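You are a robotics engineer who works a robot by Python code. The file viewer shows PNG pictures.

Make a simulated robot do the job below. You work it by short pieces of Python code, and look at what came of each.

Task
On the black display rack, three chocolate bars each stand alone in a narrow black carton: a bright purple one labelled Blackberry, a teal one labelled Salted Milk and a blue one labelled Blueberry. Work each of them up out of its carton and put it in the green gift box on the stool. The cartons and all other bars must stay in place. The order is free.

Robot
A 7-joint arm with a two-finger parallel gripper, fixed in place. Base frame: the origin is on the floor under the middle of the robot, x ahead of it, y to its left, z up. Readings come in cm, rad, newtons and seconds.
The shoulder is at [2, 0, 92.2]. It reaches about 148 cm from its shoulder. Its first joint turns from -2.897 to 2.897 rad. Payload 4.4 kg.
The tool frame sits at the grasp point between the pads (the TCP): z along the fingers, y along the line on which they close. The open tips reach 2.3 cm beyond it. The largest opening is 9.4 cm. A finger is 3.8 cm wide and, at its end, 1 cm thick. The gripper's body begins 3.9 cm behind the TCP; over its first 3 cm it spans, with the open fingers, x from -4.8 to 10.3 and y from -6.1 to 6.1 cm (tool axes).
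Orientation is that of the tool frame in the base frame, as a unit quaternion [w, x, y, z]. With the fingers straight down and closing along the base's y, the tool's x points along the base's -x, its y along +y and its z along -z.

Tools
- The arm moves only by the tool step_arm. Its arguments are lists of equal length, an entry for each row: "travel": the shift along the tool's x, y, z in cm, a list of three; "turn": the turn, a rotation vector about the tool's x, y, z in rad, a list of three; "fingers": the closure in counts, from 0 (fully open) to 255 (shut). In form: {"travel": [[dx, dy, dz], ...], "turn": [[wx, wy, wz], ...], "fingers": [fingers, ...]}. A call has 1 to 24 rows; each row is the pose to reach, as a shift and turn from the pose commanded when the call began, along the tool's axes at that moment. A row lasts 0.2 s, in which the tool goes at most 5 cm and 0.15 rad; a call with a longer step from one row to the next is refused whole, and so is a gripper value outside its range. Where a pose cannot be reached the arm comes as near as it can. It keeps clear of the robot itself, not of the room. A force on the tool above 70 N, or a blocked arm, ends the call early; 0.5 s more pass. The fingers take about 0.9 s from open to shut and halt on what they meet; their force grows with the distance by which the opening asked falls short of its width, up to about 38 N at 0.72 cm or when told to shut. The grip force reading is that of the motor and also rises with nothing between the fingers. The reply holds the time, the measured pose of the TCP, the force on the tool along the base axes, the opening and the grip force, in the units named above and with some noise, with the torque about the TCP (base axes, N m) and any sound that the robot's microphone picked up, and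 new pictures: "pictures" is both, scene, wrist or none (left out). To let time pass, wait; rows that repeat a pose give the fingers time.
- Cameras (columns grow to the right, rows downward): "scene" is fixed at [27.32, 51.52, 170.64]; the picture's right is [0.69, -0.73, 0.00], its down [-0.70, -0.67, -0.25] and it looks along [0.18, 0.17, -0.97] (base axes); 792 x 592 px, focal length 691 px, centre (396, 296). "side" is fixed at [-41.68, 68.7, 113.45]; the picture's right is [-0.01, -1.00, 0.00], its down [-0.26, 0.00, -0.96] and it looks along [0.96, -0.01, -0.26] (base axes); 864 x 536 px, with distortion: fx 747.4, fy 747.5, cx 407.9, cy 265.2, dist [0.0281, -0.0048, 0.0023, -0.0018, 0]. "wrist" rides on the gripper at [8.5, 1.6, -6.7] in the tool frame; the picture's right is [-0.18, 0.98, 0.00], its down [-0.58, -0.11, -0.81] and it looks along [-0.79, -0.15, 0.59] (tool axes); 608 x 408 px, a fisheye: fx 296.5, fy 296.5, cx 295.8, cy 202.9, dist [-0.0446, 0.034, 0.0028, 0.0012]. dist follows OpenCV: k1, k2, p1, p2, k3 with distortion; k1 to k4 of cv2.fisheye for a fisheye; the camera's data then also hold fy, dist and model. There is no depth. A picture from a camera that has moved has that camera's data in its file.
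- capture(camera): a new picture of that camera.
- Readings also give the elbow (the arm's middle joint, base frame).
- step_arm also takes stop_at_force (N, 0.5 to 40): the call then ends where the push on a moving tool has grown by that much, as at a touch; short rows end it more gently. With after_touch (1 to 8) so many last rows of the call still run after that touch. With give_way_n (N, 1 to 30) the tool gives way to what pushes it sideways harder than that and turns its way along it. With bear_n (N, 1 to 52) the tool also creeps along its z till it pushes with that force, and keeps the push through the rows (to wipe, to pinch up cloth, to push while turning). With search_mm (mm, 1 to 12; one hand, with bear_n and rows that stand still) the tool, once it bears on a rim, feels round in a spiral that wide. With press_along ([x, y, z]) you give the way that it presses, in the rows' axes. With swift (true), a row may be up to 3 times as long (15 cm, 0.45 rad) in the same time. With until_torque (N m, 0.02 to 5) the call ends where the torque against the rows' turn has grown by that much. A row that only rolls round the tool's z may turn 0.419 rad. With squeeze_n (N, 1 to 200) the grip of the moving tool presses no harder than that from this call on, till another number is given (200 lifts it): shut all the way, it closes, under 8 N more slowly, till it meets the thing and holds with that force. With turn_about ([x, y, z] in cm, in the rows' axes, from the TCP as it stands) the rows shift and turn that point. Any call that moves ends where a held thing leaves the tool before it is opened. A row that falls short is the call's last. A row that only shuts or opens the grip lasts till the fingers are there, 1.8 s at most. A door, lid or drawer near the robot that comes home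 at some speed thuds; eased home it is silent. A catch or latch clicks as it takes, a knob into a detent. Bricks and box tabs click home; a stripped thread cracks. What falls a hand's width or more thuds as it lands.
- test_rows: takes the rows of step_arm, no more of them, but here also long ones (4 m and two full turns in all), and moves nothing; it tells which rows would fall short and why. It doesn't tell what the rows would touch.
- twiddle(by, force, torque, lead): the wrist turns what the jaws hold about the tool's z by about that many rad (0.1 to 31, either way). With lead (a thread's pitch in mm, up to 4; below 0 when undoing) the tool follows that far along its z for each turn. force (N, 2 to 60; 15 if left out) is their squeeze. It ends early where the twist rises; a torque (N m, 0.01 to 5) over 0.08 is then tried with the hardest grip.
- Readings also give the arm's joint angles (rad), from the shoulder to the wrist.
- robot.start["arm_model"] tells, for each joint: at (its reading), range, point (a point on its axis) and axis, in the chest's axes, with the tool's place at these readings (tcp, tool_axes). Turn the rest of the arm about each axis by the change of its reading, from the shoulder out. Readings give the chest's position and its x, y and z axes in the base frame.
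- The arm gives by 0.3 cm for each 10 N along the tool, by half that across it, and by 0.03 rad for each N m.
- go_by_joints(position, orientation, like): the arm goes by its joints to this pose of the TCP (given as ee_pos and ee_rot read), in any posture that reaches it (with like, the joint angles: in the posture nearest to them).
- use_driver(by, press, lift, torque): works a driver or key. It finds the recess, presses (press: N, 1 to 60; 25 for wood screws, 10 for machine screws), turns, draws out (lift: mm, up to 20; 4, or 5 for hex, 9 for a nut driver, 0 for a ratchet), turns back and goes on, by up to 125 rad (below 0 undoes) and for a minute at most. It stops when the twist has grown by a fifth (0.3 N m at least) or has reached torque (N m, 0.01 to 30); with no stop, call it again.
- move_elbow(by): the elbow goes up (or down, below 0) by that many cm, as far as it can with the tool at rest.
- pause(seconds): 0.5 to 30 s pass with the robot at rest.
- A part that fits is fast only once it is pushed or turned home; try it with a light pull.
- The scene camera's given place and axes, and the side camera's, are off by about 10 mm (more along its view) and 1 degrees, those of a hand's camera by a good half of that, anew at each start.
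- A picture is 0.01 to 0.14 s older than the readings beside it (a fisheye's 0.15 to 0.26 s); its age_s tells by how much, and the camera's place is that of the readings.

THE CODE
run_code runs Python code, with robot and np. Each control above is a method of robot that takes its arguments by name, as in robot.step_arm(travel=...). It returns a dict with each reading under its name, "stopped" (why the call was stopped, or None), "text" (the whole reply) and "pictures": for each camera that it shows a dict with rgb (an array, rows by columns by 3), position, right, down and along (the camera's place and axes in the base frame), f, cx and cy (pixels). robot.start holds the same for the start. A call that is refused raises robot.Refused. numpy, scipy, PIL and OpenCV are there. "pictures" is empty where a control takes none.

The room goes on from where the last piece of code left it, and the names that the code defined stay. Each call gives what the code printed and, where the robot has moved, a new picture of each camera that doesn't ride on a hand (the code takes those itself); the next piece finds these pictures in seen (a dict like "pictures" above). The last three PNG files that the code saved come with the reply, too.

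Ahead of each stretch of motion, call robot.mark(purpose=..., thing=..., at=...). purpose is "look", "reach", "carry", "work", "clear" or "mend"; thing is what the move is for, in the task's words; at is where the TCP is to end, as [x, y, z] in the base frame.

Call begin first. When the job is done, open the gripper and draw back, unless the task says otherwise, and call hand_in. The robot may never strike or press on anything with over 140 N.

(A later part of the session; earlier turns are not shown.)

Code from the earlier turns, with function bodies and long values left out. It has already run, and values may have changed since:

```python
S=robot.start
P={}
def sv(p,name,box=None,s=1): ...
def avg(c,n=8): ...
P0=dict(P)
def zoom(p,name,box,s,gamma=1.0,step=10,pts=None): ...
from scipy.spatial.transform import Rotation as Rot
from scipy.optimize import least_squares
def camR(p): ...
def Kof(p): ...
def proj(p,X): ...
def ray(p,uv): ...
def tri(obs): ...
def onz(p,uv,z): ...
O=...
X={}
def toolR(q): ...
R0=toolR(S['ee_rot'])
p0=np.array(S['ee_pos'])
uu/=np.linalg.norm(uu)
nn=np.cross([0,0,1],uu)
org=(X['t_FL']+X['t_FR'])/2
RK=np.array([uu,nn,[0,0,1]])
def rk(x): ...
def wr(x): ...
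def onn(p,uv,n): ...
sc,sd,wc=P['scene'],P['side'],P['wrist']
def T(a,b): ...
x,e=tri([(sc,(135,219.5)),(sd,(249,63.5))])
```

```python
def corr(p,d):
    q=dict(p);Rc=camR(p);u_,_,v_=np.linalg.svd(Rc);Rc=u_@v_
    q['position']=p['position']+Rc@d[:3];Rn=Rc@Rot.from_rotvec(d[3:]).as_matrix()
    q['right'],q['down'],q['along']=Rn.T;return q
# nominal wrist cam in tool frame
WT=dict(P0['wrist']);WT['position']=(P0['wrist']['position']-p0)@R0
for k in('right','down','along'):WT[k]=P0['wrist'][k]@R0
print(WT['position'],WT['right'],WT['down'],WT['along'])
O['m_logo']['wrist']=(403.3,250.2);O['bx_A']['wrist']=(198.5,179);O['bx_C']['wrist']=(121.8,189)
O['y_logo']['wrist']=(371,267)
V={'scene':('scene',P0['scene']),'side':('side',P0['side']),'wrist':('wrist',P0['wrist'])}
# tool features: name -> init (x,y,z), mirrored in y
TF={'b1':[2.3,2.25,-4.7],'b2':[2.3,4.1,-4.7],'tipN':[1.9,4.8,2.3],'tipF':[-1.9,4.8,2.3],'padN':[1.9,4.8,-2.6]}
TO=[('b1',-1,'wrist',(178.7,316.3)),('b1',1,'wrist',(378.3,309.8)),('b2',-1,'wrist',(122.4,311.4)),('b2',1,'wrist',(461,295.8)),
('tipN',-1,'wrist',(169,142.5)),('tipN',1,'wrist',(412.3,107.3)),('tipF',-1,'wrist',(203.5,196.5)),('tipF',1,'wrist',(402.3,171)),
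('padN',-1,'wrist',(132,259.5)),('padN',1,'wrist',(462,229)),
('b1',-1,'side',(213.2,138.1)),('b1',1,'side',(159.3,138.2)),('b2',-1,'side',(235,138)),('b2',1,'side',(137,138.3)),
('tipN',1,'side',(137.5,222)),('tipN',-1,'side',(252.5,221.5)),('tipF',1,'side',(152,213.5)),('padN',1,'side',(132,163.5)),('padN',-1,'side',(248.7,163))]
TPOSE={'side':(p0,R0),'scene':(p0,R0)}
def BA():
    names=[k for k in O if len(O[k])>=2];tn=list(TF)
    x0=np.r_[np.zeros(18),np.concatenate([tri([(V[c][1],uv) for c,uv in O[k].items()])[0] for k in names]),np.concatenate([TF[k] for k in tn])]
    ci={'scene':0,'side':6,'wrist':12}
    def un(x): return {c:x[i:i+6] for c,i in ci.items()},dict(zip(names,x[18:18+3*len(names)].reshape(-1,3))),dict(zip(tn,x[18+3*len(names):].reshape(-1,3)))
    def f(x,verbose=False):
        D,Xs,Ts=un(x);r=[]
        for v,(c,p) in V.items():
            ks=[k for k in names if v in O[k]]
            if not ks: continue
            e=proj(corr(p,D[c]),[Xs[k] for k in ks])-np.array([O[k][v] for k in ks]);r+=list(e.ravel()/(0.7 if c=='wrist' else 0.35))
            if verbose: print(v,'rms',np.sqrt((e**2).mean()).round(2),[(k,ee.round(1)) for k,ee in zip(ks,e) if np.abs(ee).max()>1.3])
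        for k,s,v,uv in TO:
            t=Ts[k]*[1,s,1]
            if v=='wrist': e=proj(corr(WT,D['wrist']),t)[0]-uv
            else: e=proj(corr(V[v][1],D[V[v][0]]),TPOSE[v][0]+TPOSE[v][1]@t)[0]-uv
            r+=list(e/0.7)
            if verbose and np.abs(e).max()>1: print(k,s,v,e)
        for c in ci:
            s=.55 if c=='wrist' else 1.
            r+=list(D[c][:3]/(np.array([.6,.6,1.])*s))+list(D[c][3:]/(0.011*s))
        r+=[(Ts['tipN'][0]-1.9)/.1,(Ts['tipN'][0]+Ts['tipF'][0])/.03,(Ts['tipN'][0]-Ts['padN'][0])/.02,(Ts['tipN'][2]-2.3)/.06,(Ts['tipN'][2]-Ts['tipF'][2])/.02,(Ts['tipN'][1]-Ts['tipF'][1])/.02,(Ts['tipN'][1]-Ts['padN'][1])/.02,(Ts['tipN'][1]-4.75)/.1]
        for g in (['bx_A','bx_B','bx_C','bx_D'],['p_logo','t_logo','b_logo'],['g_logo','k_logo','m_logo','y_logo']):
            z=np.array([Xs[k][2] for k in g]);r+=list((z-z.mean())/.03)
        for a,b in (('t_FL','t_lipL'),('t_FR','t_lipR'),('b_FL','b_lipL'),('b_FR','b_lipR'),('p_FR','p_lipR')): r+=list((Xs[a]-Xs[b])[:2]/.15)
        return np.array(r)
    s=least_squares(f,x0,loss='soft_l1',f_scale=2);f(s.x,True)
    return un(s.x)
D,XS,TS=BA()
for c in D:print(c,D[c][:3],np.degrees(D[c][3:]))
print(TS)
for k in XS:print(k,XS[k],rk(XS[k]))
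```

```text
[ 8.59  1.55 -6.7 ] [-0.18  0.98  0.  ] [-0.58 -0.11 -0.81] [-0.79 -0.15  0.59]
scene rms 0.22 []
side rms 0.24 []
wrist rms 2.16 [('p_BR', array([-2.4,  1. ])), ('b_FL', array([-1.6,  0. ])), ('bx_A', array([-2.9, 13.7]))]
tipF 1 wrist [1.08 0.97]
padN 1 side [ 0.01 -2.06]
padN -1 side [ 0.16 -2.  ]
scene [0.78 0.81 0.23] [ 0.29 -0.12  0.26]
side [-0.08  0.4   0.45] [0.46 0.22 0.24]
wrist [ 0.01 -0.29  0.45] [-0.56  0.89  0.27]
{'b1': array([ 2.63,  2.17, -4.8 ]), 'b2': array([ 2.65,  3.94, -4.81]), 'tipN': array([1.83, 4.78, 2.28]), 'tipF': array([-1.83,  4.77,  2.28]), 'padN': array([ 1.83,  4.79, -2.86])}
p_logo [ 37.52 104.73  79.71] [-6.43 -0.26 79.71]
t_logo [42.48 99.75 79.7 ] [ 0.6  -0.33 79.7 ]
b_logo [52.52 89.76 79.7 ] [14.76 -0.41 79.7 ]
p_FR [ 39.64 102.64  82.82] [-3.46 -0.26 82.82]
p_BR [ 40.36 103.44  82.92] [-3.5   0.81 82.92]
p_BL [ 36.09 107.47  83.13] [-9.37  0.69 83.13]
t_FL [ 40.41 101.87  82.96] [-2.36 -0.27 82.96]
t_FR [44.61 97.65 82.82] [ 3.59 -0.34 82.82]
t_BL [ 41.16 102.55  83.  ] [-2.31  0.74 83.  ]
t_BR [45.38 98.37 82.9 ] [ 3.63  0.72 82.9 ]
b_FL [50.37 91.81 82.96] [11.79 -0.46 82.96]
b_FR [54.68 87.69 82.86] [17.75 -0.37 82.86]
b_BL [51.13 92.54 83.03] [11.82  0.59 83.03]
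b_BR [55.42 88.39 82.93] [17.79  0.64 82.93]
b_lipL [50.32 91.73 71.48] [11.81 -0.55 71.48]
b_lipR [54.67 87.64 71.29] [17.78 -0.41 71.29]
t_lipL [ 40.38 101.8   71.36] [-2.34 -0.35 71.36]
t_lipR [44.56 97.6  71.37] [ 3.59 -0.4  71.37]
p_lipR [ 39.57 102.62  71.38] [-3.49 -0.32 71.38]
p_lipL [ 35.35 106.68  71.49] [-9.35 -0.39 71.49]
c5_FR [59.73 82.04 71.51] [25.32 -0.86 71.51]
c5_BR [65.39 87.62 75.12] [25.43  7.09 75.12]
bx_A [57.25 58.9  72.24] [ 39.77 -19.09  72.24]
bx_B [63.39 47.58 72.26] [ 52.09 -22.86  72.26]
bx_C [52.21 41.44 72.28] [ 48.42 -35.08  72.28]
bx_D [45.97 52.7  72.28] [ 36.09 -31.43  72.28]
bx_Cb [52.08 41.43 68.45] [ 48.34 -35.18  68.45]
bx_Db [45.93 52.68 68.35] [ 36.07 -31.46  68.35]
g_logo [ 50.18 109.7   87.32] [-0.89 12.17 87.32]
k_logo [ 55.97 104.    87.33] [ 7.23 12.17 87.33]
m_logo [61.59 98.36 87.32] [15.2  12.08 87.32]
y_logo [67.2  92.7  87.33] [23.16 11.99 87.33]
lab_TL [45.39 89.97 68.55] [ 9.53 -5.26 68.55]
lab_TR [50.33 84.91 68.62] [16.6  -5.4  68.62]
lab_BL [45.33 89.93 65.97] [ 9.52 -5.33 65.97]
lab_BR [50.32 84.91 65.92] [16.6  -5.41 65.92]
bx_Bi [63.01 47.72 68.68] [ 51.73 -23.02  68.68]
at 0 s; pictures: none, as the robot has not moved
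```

```python
del O['bx_A']['wrist'];del O['p_BR']['wrist']
TO=[t for t in TO if not(t[0]=='padN' and t[2]=='side')]
D,XS,TS=BA()
for c in D:print(c,D[c][:3],np.degrees(D[c][3:]))
def setframe():
    global uu,nn,org,RK
    uu=XS['b_logo']-XS['p_logo'];uu[2]=0;uu/=np.linalg.norm(uu);nn=np.cross([0,0,1],uu)
    org=XS['t_logo'].copy();org[2]=0;RK=np.array([uu,nn,[0,0,1]]);print('frame',org,np.degrees(np.arctan2(uu[1],uu[0])))
setframe()
for k in ['p_logo','b_logo','p_FR','t_FR','t_BR','b_FL','b_BL','b_FR','b_lipL','bx_A','bx_B','bx_C','bx_D','bx_Db']:print(k,XS[k],rk(XS[k]))
AM=S['arm_model'];CH=np.array([0,0,92.22])
def fk(q):
    Rr=np.eye(3);t=np.zeros(3);pts=[];axs=[]
    for i in range(7):
        a=np.array(AM['axis'][i]);a=a/np.linalg.norm(a);p=np.array(AM['point'][i])
        pts.append(Rr@p+t+CH);axs.append(Rr@a)
        Ri=Rot.from_rotvec(a*(q[i]-AM['at'][i])).as_matrix()
        t=Rr@(p-Ri@p)+t;Rr=Rr@Ri
    return Rr@np.array(AM['tcp'])+t+CH,Rr@np.array(AM['tool_axes']).T,np.array(pts),np.array(axs)
lo,hi=np.array(AM['range']).T
def ik(p,R,q0,q3=None):
    q0=np.array(q0,float)
    if q3 is None:q3=q0[2]
    def f(q):
        a,b,_,_=fk(q);return np.r_[a-p,30*Rot.from_matrix(b@R.T).as_rotvec(),(q[2]-q3)*1,(q-q0)*1e-3]
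    s=least_squares(f,np.clip(q0,lo+1e-3,hi-1e-3),bounds=(lo,hi));return s.x,s.cost
ZZ=np.array([0,0,1.]);AL=np.radians(15)
def Rg(side,al=AL):  # side -1: left edge (camera left), +1: right edge
    o=uu*side;z=-np.sin(al)*o-np.cos(al)*ZZ;x=np.cos(al)*o-np.sin(al)*ZZ
    return np.array([x,np.cross(z,x),z]).T
def clear(q):
    _,_,pts,ax=fk(q);w=rk(pts[5]);d=-ax[4]@RK.T
    L=w+np.outer(np.linspace(0,40,81),d)
    sh=np.hypot(np.maximum(-5.2-L[:,1],0),np.maximum(115.7-L[:,2],0))
    pl=np.hypot(np.maximum(L[:,0]+11.2,0)+np.maximum(-14.6-L[:,0],0),np.maximum(-5-L[:,1],0)+np.maximum(L[:,1]+1.3,0))
    pr=np.hypot(np.maximum(25.3-L[:,0],0)+np.maximum(L[:,0]-30.4,0),np.maximum(-5.5-L[:,1],0)+np.maximum(L[:,1]+.3,0))
    return dict(w=w,slope=round(np.degrees(np.arcsin(d[2])),1),shelf=(sh.min().round(1),sh.argmin()/2),pl=pl.min().round(1),pr=pr.min().round(1),elbow=pts[3])
q0=np.array(S['joint angles'])
for q3 in(.23,.6,.9,1.2):
  for nm,pp,s in(('blue pre',[7,.5,84],-1),('blue lift',[10.8,.5,85.3],-1),('teal lift',[3.4,.5,85.3],1),('purple lift',[-3.7,.5,85.3],1)):
    qq=q0.copy();qq[6]=1.9 if s<0 else -1.2
    q,c=ik(wr(pp),Rg(s),qq,q3);print(q3,nm,q,round(c,4),clear(q))
_,_,pts,ax=fk(q0)
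side_=ax[5];up_=np.cross(ax[4],side_);up_*=np.sign(up_[2])
G=[pts[5]-ax[4]*l+side_*a*4+up_*b*4 for l in(0,10,20,30,40) for a in(-1,1) for b in(-1,1)]
zoom(P['scene'],'c.png',(0,110,260,592),2.8,0.8,20,pts=proj(corr(sc,D['scene']),G))
```

```text
scene rms 0.22 []
side rms 0.24 []
wrist rms 0.52 [('b_FL', array([-1.7,  0.1]))]
tipF 1 wrist [1.04 0.91]
scene [0.75 0.79 0.23] [ 0.25 -0.1   0.3 ]
side [-0.09  0.36  0.41] [0.42 0.24 0.19]
wrist [ 0.02 -0.26  0.44] [-0.45  0.87  0.27]
frame [42.48 99.74  0.  ] -44.97505001991622
p_logo [ 37.52 104.72  79.65] [-7.03  0.02 79.65]
b_logo [52.51 89.74 79.65] [14.16  0.02 79.65]
p_FR [ 39.64 102.63  82.76] [-4.06  0.04 82.76]
t_FR [44.6  97.63 82.76] [ 2.99  0.01 82.76]
t_BR [45.38 98.36 82.84] [ 3.03  1.08 82.84]
b_FL [50.36 91.79 82.91] [11.19 -0.05 82.91]
b_BL [51.12 92.52 82.97] [11.22  1.01 82.97]
b_FR [54.67 87.67 82.81] [17.16  0.08 82.81]
b_lipL [50.31 91.71 71.42] [11.21 -0.14 71.42]
bx_A [57.2  58.84 72.25] [ 39.32 -18.52  72.25]
bx_B [63.34 47.53 72.26] [ 51.65 -22.19  72.26]
bx_C [52.15 41.4  72.28] [ 48.07 -34.43  72.28]
bx_D [45.92 52.66 72.28] [ 35.71 -30.87  72.28]
bx_Db [45.88 52.64 68.35] [ 35.7  -30.91  68.35]
0.23 blue pre [-1.16  0.73  0.23  1.21 -0.28  1.08  2.09] 0.0 {'w': array([  2.41,   0.5 , 101.09]), 'slope': np.float64(34.8), 'shelf': (np.float64(8.3), np.float64(14.0)), 'pl': np.float64(13.7), 'pr': np.float64(19.1), 'elbow': array([ 23.09,  48.78, 132.64])}
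0.23 blue lift [-1.13  0.7   0.23  1.25 -0.28  1.07  2.06] 0.0 {'w': array([  6.21,   0.5 , 102.39]), 'slope': np.float64(35.0), 'shelf': (np.float64(7.3), np.float64(13.0)), 'pl': np.float64(17.5), 'pr': np.float64(16.0), 'elbow': array([ 24.19,  46.96, 134.18])}
0.23 teal lift [-1.11  0.7   0.23  1.26  0.32  0.89 -1.44] 0.0 {'w': array([  7.99,   0.5 , 102.39]), 'slope': np.float64(35.5), 'shelf': (np.float64(7.2), np.float64(13.0)), 'pl': np.float64(19.3), 'pr': np.float64(14.5), 'elbow': array([ 24.78,  46.29, 134.6 ])}
0.23 purple lift [-1.18  0.73  0.23  1.2   0.31  0.91 -1.36] 0.0 {'w': array([  0.89,   0.5 , 102.39]), 'slope': np.float64(33.5), 'shelf': (np.float64(7.5), np.float64(13.0)), 'pl': np.float64(12.2), 'pr': np.float64(20.3), 'elbow': array([ 22.41,  48.96, 132.77])}
0.6 blue pre [-1.16  0.57  0.6   0.95 -0.27  1.14  2.07] 0.0 {'w': array([  2.41,   0.5 , 101.09]), 'slope': np.float64(31.3), 'shelf': (np.float64(9.1), np.float64(13.5)), 'pl': np.float64(13.7), 'pr': np.float64(19.1), 'elbow': array([ 22.36,  47.1 , 129.29])}
0.6 blue lift [-1.13  0.54  0.6   0.98 -0.27  1.12  2.05] 0.0 {'w': array([  6.21,   0.5 , 102.39]), 'slope': np.float64(31.6), 'shelf': (np.float64(8.0), np.float64(12.5)), 'pl': np.float64(17.5), 'pr': np.float64(16.0), 'elbow': array([ 23.42,  45.32, 130.89])}
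0.6 teal lift [-1.11  0.53  0.6   1.    0.31  0.95 -1.41] 0.0 {'w': array([  7.99,   0.5 , 102.39]), 'slope': np.float64(32.0), 'shelf': (np.float64(8.0), np.float64(12.5)), 'pl': np.float64(19.3), 'pr': np.float64(14.5), 'elbow': array([ 23.98,  44.66, 131.34])}
0.6 purple lift [-1.18  0.57  0.6   0.92  0.3   0.97 -1.34] 0.0 {'w': array([  0.89,   0.5 , 102.39]), 'slope': np.float64(30.0), 'shelf': (np.float64(8.3), np.float64(12.5)), 'pl': np.float64(12.2), 'pr': np.float64(20.3), 'elbow': array([ 21.73,  47.33, 129.35])}
0.9 blue pre [-1.16  0.46  0.9   0.67 -0.26  1.22  2.05] 0.0 {'w': array([  2.41,   0.5 , 101.09]), 'slope': np.float64(26.6), 'shelf': (np.float64(10.2), np.float64(12.5)), 'pl': np.float64(13.7), 'pr': np.float64(19.1), 'elbow': array([ 21.52,  45.16, 124.62])}
0.9 blue lift [-1.13  0.43  0.9   0.71 -0.26  1.2   2.02] 0.0 {'w': array([  6.21,   0.5 , 102.39]), 'slope': np.float64(27.0), 'shelf': (np.float64(9.0), np.float64(12.0)), 'pl': np.float64(17.5), 'pr': np.float64(16.0), 'elbow': array([ 22.52,  43.42, 126.33])}
0.9 teal lift [-1.11  0.42  0.9   0.73  0.29  1.02 -1.39] 0.0 {'w': array([  7.99,   0.5 , 102.39]), 'slope': np.float64(27.5), 'shelf': (np.float64(8.9), np.float64(12.0)), 'pl': np.float64(19.3), 'pr': np.float64(14.5), 'elbow': array([ 23.04,  42.75, 126.85])}
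0.9 purple lift [-1.18  0.46  0.9   0.65  0.28  1.05 -1.31] 0.0 {'w': array([  0.89,   0.5 , 102.39]), 'slope': np.float64(25.2), 'shelf': (np.float64(9.3), np.float64(12.0)), 'pl': np.float64(12.2), 'pr': np.float64(20.3), 'elbow': array([ 20.94,  45.44, 124.57])}
1.2 blue pre [-1.16  0.4   1.2   0.32 -0.25  1.33  2.02] 0.0 {'w': array([  2.41,   0.5 , 101.09]), 'slope': np.float64(19.7), 'shelf': (np.float64(11.6), np.float64(11.5)), 'pl': np.float64(13.7), 'pr': np.float64(19.1), 'elbow': array([ 20.57,  42.95, 117.5 ])}
1.2 blue lift [-1.13  0.36  1.2   0.37 -0.25  1.31  1.99] 0.0 {'w': array([  6.21,   0.5 , 102.39]), 'slope': np.float64(20.4), 'shelf': (np.float64(10.3), np.float64(10.5)), 'pl': np.float64(17.5), 'pr': np.float64(16.0), 'elbow': array([ 21.5 ,  41.27, 119.51])}
1.2 teal lift [-1.11  0.34  1.2   0.4   0.27  1.13 -1.35] 0.0 {'w': array([  7.99,   0.5 , 102.39]), 'slope': np.float64(21.0), 'shelf': (np.float64(10.2), np.float64(11.0)), 'pl': np.float64(19.3), 'pr': np.float64(14.5), 'elbow': array([ 21.98,  40.6 , 120.16])}
1.2 purple lift [-1.18  0.41  1.2   0.28  0.26  1.16 -1.27] 0.0 {'w': array([  0.89,   0.5 , 102.39]), 'slope': np.float64(18.2), 'shelf': (np.float64(10.6), np.float64(10.5)), 'pl': np.float64(12.2), 'pr': np.float64(20.3), 'elbow': array([ 20.06,  43.34, 117.21])}
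at 0 s; pictures: c.png
```

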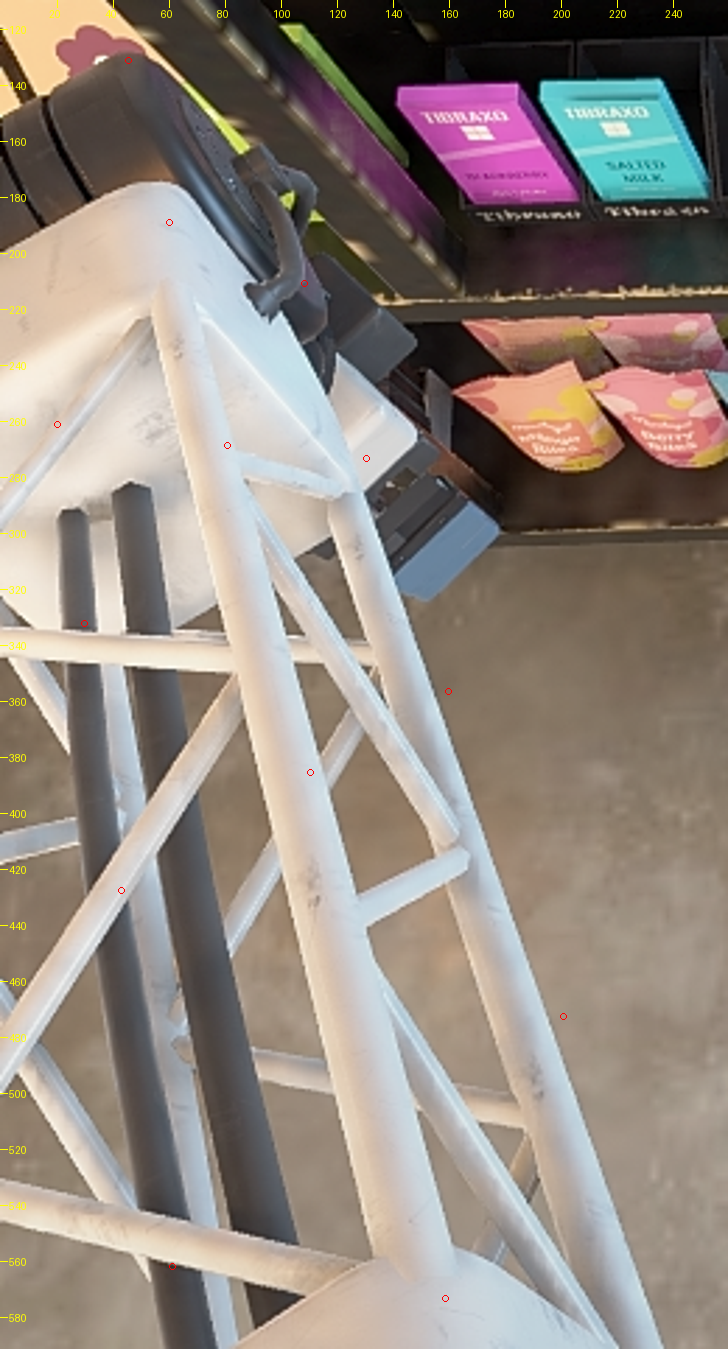

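```python
from scipy.special import comb
CMD=[np.array(AM['tcp'])+CH,np.diag([-1.,1,-1])]
LAST=S
def cnt(w): return int(round(np.clip(255*(1-w/9.4),0,255)))
def bez(C,s):
    C=np.array(C,float);n=len(C)-1
    return sum(comb(n,i)*(s**i*(1-s)**(n-i))[:,None]*C[i] for i in range(n+1))
def sm(s,a=0,b=1):
    t=np.clip((s-a)/(b-a),0,1);return t*t*(3-2*t)
def slerp(Ra,Rb,t):
    v=Rot.from_matrix(Rb@Ra.T).as_rotvec();return Rot.from_rotvec(np.outer(t,v)).as_matrix()@Ra
def retime(ps,Rs,v=3.5,w=0.125,ramp=3,n=None):
    dp=np.linalg.norm(np.diff(ps,axis=0),axis=1);dr=Rot.from_matrix(Rs[1:]@Rs[:-1].transpose(0,2,1)).magnitude()
    c=np.r_[0,np.cumsum(((dp/v)**4+(dr/w)**4)**.25)]
    def prof(n): 
        i=np.arange(n);return np.minimum(1,np.minimum((i+1)/(ramp+.5),(n-i)/(ramp+.5)))
    if n is None:
        n=1
        while prof(n).sum()<c[-1]:n+=1
    t=np.cumsum(prof(n));t=t/t[-1]*c[-1]
    idx=np.clip(np.searchsorted(c,t-1e-9),0,len(c)-1);idx[-1]=len(c)-1
    return ps[idx],Rs[idx]
SS=np.linspace(0,1,3001)
def path(ctrl,R=None,rs=None,start=None,**k):
    st=start or CMD
    ps=bez([st[0]]+list(ctrl),SS);Rs=slerp(st[1],st[1] if R is None else R,SS if rs is None else sm(SS,*rs))
    return retime(ps,Rs,**k)
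def rows(ps,Rs):
    return dict(travel=((ps-CMD[0])@CMD[1]).tolist(),turn=Rot.from_matrix(CMD[1].T@Rs).as_rotvec().tolist())
def show(r):
    print('t',r['time_s'],'stop',r['stopped'],'pos',r['ee_pos'],'rk',rk(r['ee_pos']),'err',np.array(r['ee_pos'])-CMD[0],np.degrees(Rot.from_matrix(toolR(r['ee_rot'])@CMD[1].T).as_rotvec()),'\n  F',r['force'],r['wrist_torque'],'w',r['grip_width'],r['finger_force'],'q',r['joint angles'],[l for l in r['text'].split('\n') if 'sound' in l.lower() or 'heard' in l.lower()])
def run(ps,Rs,f,**k):
    global LAST
    f=list(np.broadcast_to(f,len(ps)).astype(int).tolist())
    for i in range(0,len(ps),24):
        r=robot.step_arm(**rows(ps[i:i+24],Rs[i:i+24]),fingers=f[i:i+24],**k);LAST=r
        if r['stopped']:
            CMD[0]=np.array(r['ee_pos']);CMD[1]=toolR(r['ee_rot']);show(r);print(r['text']);return r
        CMD[0]=ps[i:i+24][-1].copy();CMD[1]=Rs[i:i+24][-1].copy();show(r)
    return r
def dry(ps,Rs,every=1,q3=None):
    q=np.array(LAST['joint angles'])
    for i,(p,R) in enumerate(zip(ps,Rs)):
        q,c=ik(p,R,q,q3)
        if i%every==0 or i==len(ps)-1:
            cl=clear(q);print(i,'tcp',rk(p).round(1),'cam',rk(p+R@[10.3,1.6,-6.5]).round(1),'w',cl['w'].round(1),'sh',cl['shelf'][0],'pl',cl['pl'],'pr',cl['pr'],'q',q,'' if c<1e-3 else c)
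ps,Rs=path([wr([2,-20,90]),wr([7,-14,84.5]),wr([7,0.5,84])],Rg(-1),rs=(0,.8))
dry(ps,Rs)
print(robot.test_rows(**rows(ps,Rs),fingers=[146]*len(ps))['text'])
```

```text
0 tcp [ -3.4 -23.4 101.8] cam [-11.8 -29.5 108.3] w [ -3.4 -23.4 119.5] sh 18.2 pl 20.0 pr 33.8 q [-1.32  0.34  0.23  1.59 -0.    0.98  1.33] 
1 tcp [ -2.6 -22.9 100.1] cam [-11.1 -28.9 106.6] w [ -2.7 -22.9 117.8] sh 17.7 pl 19.8 pr 33.0 q [-1.31  0.35  0.23  1.59 -0.01  0.96  1.33] 
2 tcp [ -1.4 -22.   97.8] cam [-10.3 -27.7 104.1] w [ -1.8 -22.1 115.5] sh 16.9 pl 19.5 pr 31.8 q [-1.3   0.37  0.23  1.6  -0.03  0.94  1.38] 
3 tcp [ -0.2 -20.9  95.4] cam [ -9.6 -25.9 101.4] w [ -1.  -21.1 113.1] sh 16.2 pl 19.1 pr 30.6 q [-1.29  0.4   0.23  1.61 -0.06  0.91  1.47] 
4 tcp [  1.  -19.7  93.3] cam [ -9.1 -23.8  99. ] w [ -0.4 -20.1 111. ] sh 15.6 pl 18.6 pr 29.5 q [-1.28  0.42  0.23  1.6  -0.1   0.9   1.58] 
5 tcp [  2.  -18.4  91.6] cam [ -8.6 -21.6  96.8] w [  0.  -18.9 109.1] sh 15.2 pl 17.9 pr 28.6 q [-1.27  0.45  0.23  1.59 -0.14  0.9   1.69] 
6 tcp [  3.  -17.1  90. ] cam [ -8.1 -19.2  94.9] w [  0.3 -17.5 107.5] sh 14.8 pl 17.0 pr 27.7 q [-1.26  0.48  0.23  1.57 -0.18  0.91  1.81] 
7 tcp [  3.9 -15.5  88.6] cam [ -7.5 -16.5  93.1] w [  0.6 -15.9 106. ] sh 14.4 pl 16.1 pr 26.7 q [-1.25  0.51  0.23  1.55 -0.22  0.93  1.93] 
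8 tcp [  4.7 -13.6  87.3] cam [ -6.9 -13.5  91.5] w [  0.9 -13.9 104.6] sh 14.0 pl 15.0 pr 25.6 q [-1.23  0.54  0.23  1.52 -0.25  0.95  2.03] 
9 tcp [  5.6 -11.2  86.1] cam [ -6.1 -10.1  89.9] w [  1.3 -11.3 103.3] sh 13.2 pl 13.9 pr 24.2 q [-1.22  0.58  0.23  1.47 -0.27  0.98  2.12] 
10 tcp [ 6.3 -8.2 85.2] cam [-5.4 -6.6 88.8] w [  1.7  -8.2 102.3] sh 12.0 pl 13.3 pr 22.7 q [-1.2   0.62  0.23  1.41 -0.28  1.    2.15] 
11 tcp [ 6.7 -5.  84.5] cam [-4.9 -3.4 88.1] w [  2.1  -5.  101.6] sh 10.6 pl 13.3 pr 21.2 q [-1.19  0.66  0.23  1.34 -0.28  1.03  2.13] 
12 tcp [ 6.9 -2.3 84.2] cam [-4.7 -0.7 87.8] w [  2.3  -2.3 101.3] sh 9.4 pl 13.5 pr 20.0 q [-1.17  0.69  0.23  1.28 -0.28  1.05  2.11] 
13 tcp [ 7.  -0.4 84. ] cam [-4.6  1.2 87.7] w [  2.4  -0.4 101.1] sh 8.7 pl 13.6 pr 19.4 q [-1.17  0.72  0.23  1.24 -0.28  1.07  2.1 ] 
14 tcp [ 7.   0.5 84. ] cam [-4.6  2.1 87.6] w [  2.4   0.5 101.1] sh 8.3 pl 13.7 pr 19.1 q [-1.16  0.73  0.23  1.21 -0.28  1.08  2.09] 
every row is in reach
at 0 s; pictures: scene, side
```

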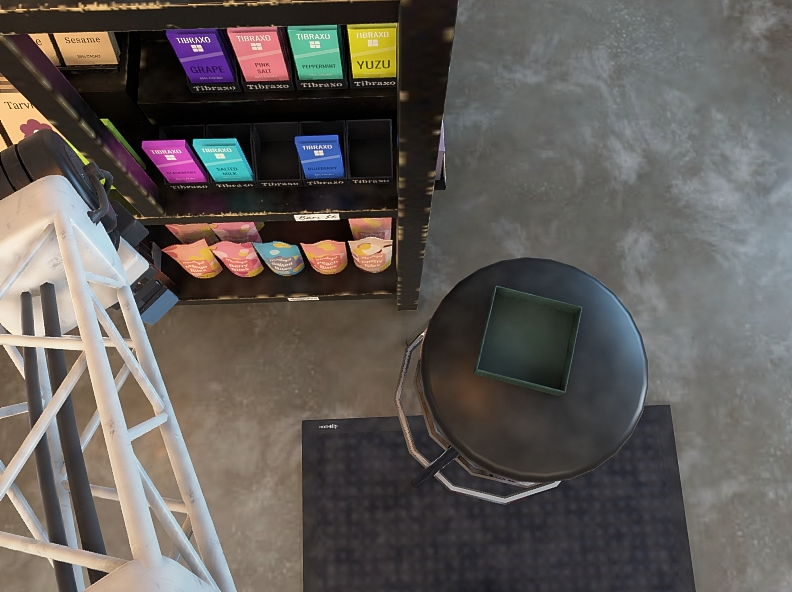

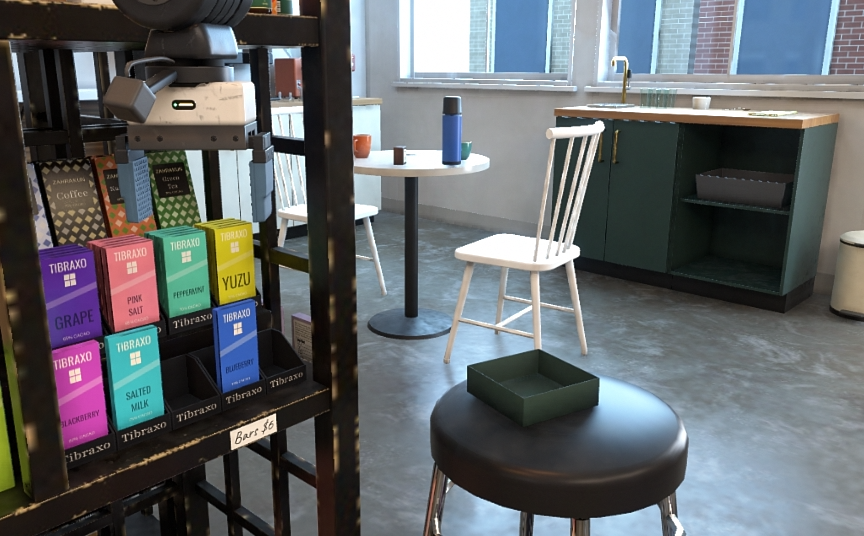

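```python
def Rbox(az,al=AL):
    d=np.array([np.cos(az),np.sin(az),0]);z=np.cos(al)*d-np.sin(al)*ZZ;x=np.sin(al)*d+np.cos(al)*ZZ
    return np.array([x,np.cross(z,x),z]).T
BC=np.mean([XS['bx_'+k] for k in 'ABCD'],0);print(BC,rk(BC))
for azd in(-27.6,-4.6,62.4,85.4):
  az=np.radians(azd);d=np.array([np.cos(az),np.sin(az),0])
  for q3 in(.23,.8):
    for g in([-.9,.3,q3,2,-1.3,1.3,0],[-.9,.3,q3,2,1.5,-1.3,0]):
        q,c=ik(BC-5.7*d+[0,0,2.8],Rbox(az),g,q3);print(azd,q,round(c,4),fk(q)[2][5],clear(q)['slope'])
scc=corr(sc,D['scene'])
print('stool',[onz(scc,uv,67) for uv in[(421,367),(648,367),(530,257),(530,478)]])
```

```text
[54.65 50.11 72.27] [ 43.69 -26.5   72.27]
-27.6 [-1.08  0.61  0.23  2.04 -1.51  1.32 -0.27] 0.0 [34.45 60.67 79.66] 75.0
-27.6 [-1.08  0.61  0.23  2.04  1.63 -1.32  2.87] 0.0 [34.45 60.67 79.66] 75.0
-27.6 [-1.08  0.29  0.8   1.69 -1.48  1.32 -0.38] 0.0 [34.45 60.67 79.66] 68.8
-27.6 [-1.08  0.29  0.8   1.69  1.66 -1.32  2.76] 0.0 [34.45 60.67 79.66] 68.8
-4.6 [-1.05  0.57  0.23  2.19 -1.97  1.25 -0.14] 0.0 [31.93 51.94 79.66] 81.6
-4.6 [-1.05  0.57  0.23  2.19  1.17 -1.25  3.  ] 0.0 [31.93 51.94 79.66] 81.6
-4.6 [-1.05  0.22  0.8   1.85 -1.93  1.2  -0.26] 0.0 [31.93 51.94 79.66] 74.8
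-4.6 [-1.05  0.22  0.8   1.85  1.21 -1.2   2.89] 0.0 [31.93 51.94 79.66] 74.8
62.4 [-0.85 -0.59  1.66  1.51 -2.86  0.66 -0.29] 89.3607 [35.46 38.32 82.33] 57.5
62.4 [-0.62  0.54  0.23  2.33  2.67  1.28  0.02] 0.0 [44.09 29.91 79.66] 88.1
62.4 [-0.85 -0.59  1.66  1.51 -2.86  0.66 -0.29] 88.7091 [35.46 38.32 82.33] 57.5
62.4 [-0.62  0.18  0.8   2.    2.64  1.16  0.08] 0.0 [44.09 29.91 79.66] 80.6
85.4 [-0.85 -0.64  1.66  1.46 -2.86  0.38 -0.51] 288.1049 [37.16 40.19 86.59] 52.2
85.4 [-0.49  0.56  0.23  2.23  2.12  1.25  0.1 ] 0.0 [52.82 27.39 79.66] 83.3
85.4 [-0.85 -0.64  1.66  1.46 -2.86  0.38 -0.51] 287.4533 [37.16 40.19 86.59] 52.2
85.4 [-0.49  0.21  0.8   1.89  2.08  1.19  0.22] 0.0 [52.82 27.39 79.66] 76.3
stool [array([41.52, 59.07, 67.  ]), array([64.81, 34.19, 67.  ]), array([65.96, 58.35, 67.  ]), array([40.4 , 36.67, 67.  ])]
at 0 s; pictures: none, as the robot has not moved
```

```python
robot.mark(purpose='reach',thing='blue Blueberry bar',at=wr([10.8,.5,81.6]).tolist())
ps,Rs=path([wr([2,-20,90]),wr([7,-14,84.5]),wr([7,0.5,84])],Rg(-1),rs=(0,.8))
r=run(ps,Rs,np.minimum(146,20*np.arange(1,len(ps)+1)))
print(clear(np.array(r['joint angles'])))
def snap(n=4): return {c:avg(c,n) for c in('scene','side','wrist')}
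P1=snap();r1=r
zoom(P1['wrist'],'a.png',(0,0,608,408),2.4,0.7,20)
zoom(P1['side'],'b.png',(0,0,380,450),3,0.7,20)
```

```text
t 3.5 stop None pos [47.73, 94.91, 83.99] rk [ 7.13  0.3  83.99] err [-0.05 -0.23 -0.01] [-0.37  0.12  0.23] 
  F [0.0, 0.8, -0.3] [-0.01, -0.01, 0.02] w 3.89 0.0 q [-1.162, 0.73, 0.236, 1.211, -0.278, 1.082, 2.087] []
{'w': array([  2.48,   0.53, 101.08]), 'slope': np.float64(34.7), 'shelf': (np.float64(8.3), np.float64(14.0)), 'pl': np.float64(13.8), 'pr': np.float64(19.0), 'elbow': array([ 23.12,  48.75, 132.6 ])}
at 4 s; pictures: scene, side, a.png, b.png
```

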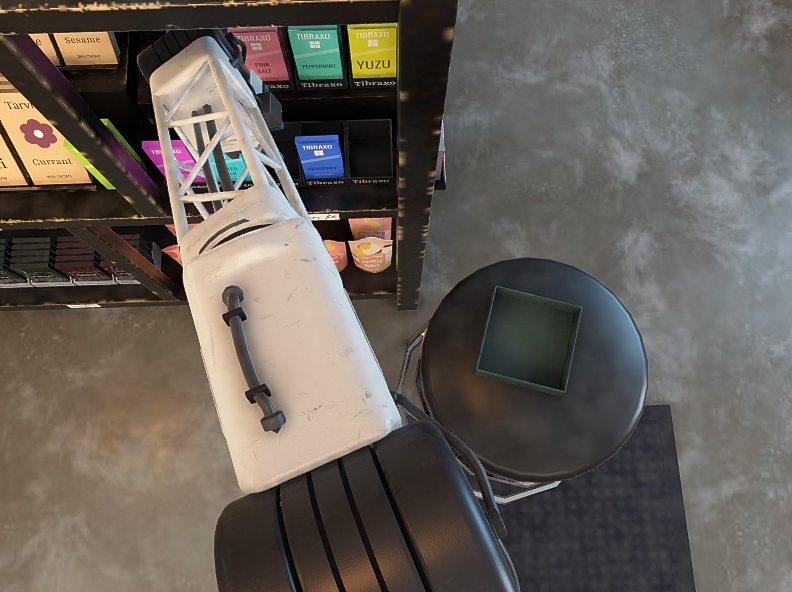

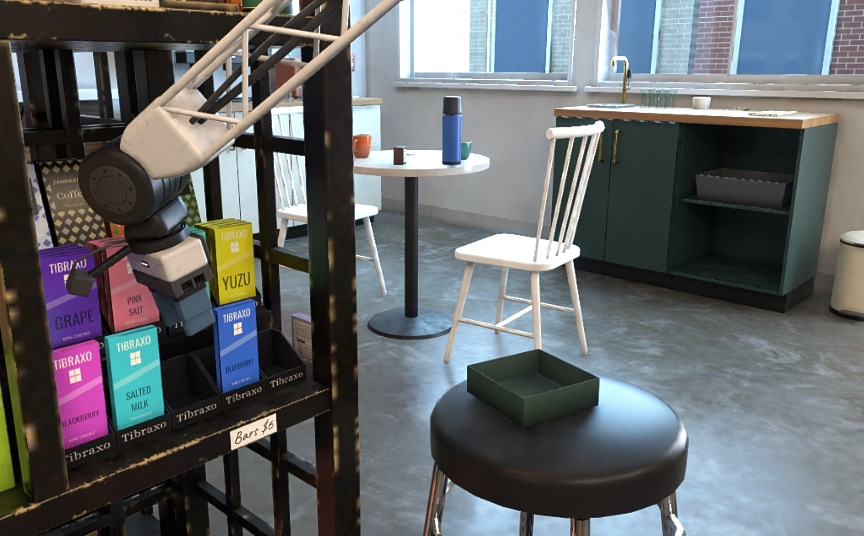

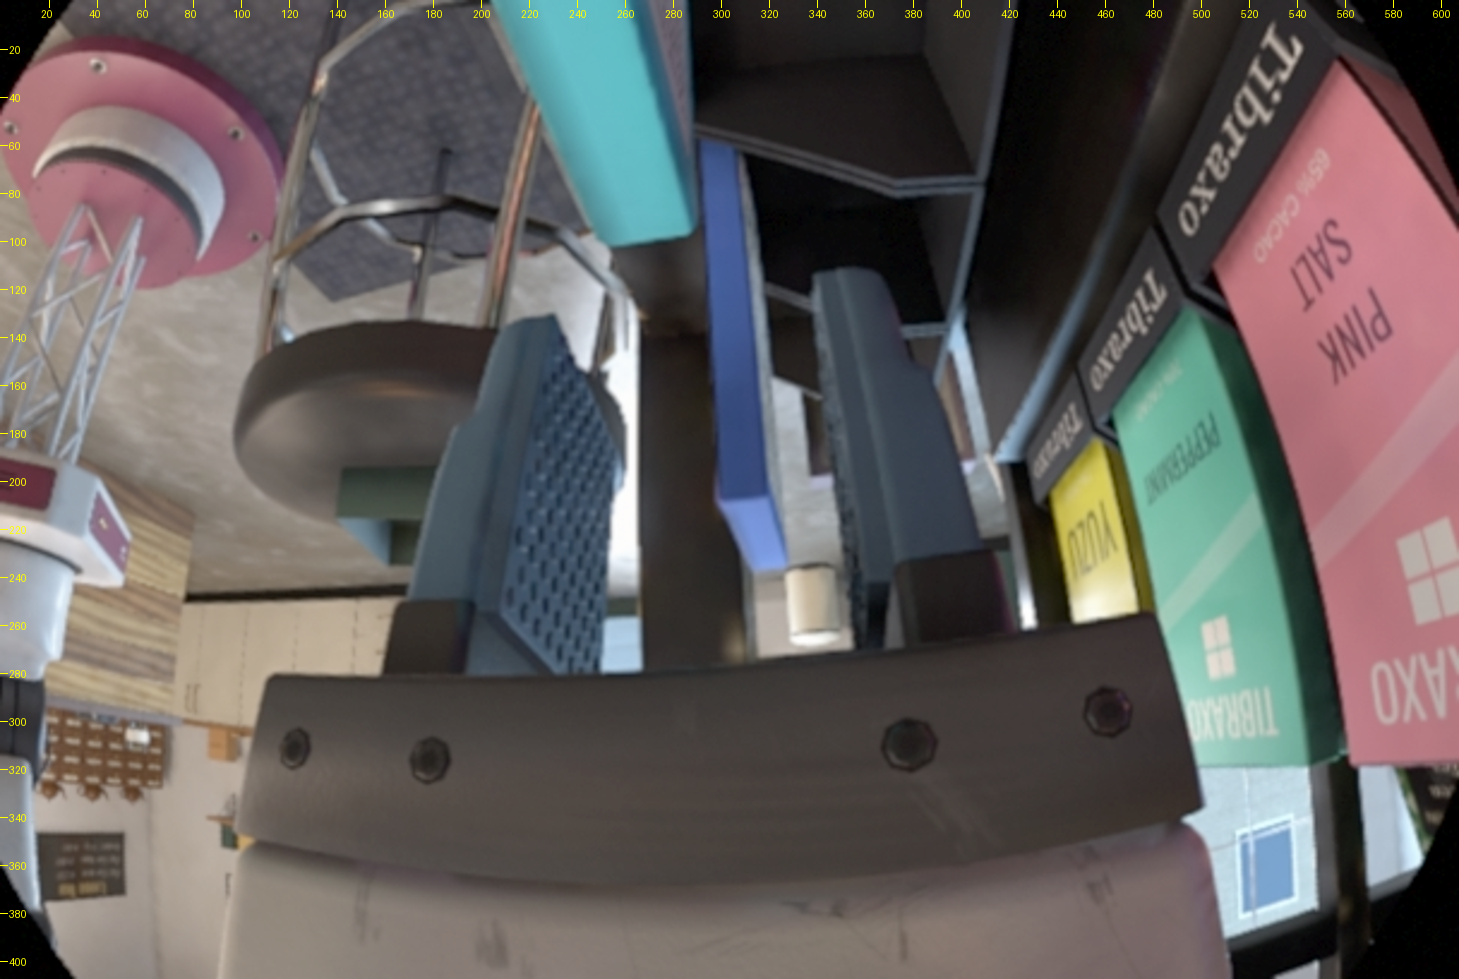

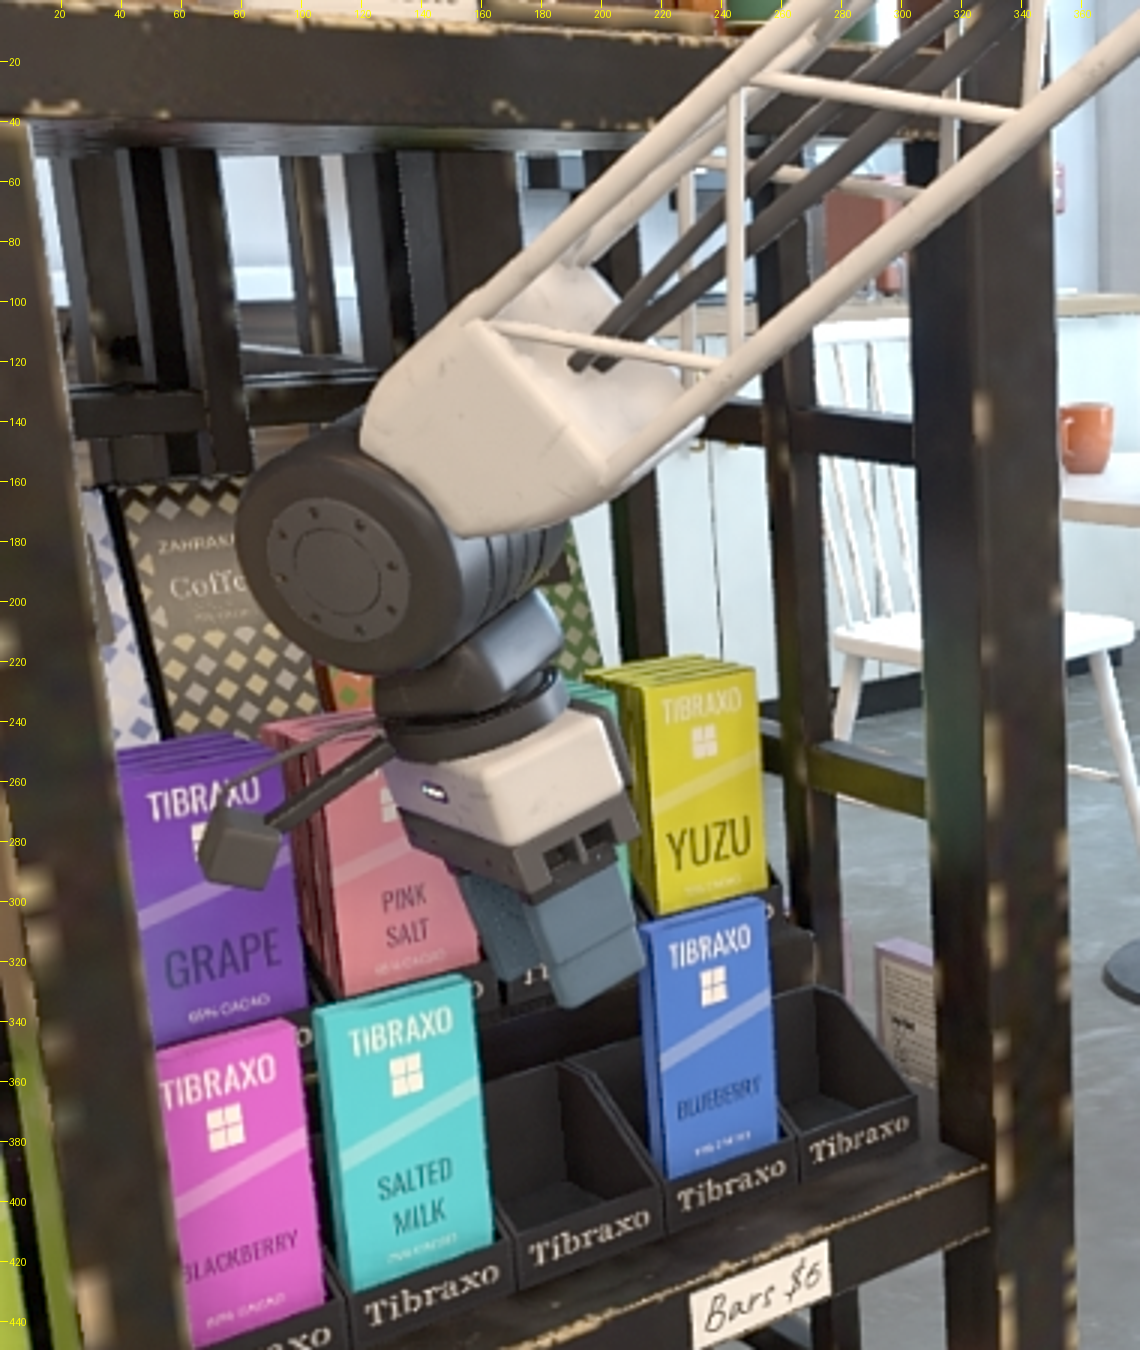

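```python
w1=corr(P1['wrist'],D['wrist'])
ks=['t_FR','t_BR','b_FL','b_BL','b_FR','b_BR','b_lipL','k_logo','m_logo','bx_A','bx_D','bx_Db']
print(dict(zip(ks,proj(w1,[XS[k] for k in ks]))))
print(P1['wrist']['position'],np.array(r1['ee_pos'])+toolR(r1['ee_rot'])@WT['position'],fk(r1['joint angles'])[0])
for i in range(3):
    rr=robot.capture(camera='wrist');print(rr.get('ee_pos'),rr.get('ee_rot'),rr['pictures']['wrist']['position'],rr['pictures']['wrist']['along']*100)
zoom(P1['wrist'],'a.png',(215,45,375,255),6.5,0.7,pts=proj(w1,[XS[k] for k in ks]))
zoom(P1['wrist'],'b.png',(480,200,608,300),8,0.9,pts=proj(w1,[XS[k] for k in ks]))
pp,RR=np.array(r1['ee_pos']),toolR(r1['ee_rot'])
tp=np.array([[x,y,2.28] for x in(-1.83,1.83) for y in(-3,-2,2)]+[TS[k]*[1,s,1] for k in('b1','b2') for s in(-1,1)])
zoom(P1['side'],'c.png',(125,255,225,345),11,0.6,pts=proj(corr(sd,D['side']),pp+tp@RR.T))
```

```text
{'t_FR': array([247.4 , 101.15]), 't_BR': array([288.78,  97.39]), 'b_FL': array([297.09, 210.06]), 'b_BL': array([318.35, 209.2 ]), 'b_FR': array([312.81, 236.35]), 'b_BR': array([327.62, 235.9 ]), 'b_lipL': array([286.6 ,  55.22]), 'k_logo': array([599.21, 239.99]), 'm_logo': array([508.37, 270.29]), 'bx_A': array([209.87, 215.42]), 'bx_D': array([138.97, 215.59]), 'bx_Db': array([141.57, 194.38])}
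[ 41.83 103.12  88.2 ] [ 41.7 103.1  88.2] [47.86 95.06 84.  ]
None None [ 41.83 103.12  88.2 ] [ 54.5  -75.55 -36.36]
None None [ 41.83 103.12  88.2 ] [ 54.5  -75.55 -36.36]
None None [ 41.83 103.12  88.2 ] [ 54.5  -75.55 -36.36]
at 4 s; pictures: a.png, b.png, c.png
```

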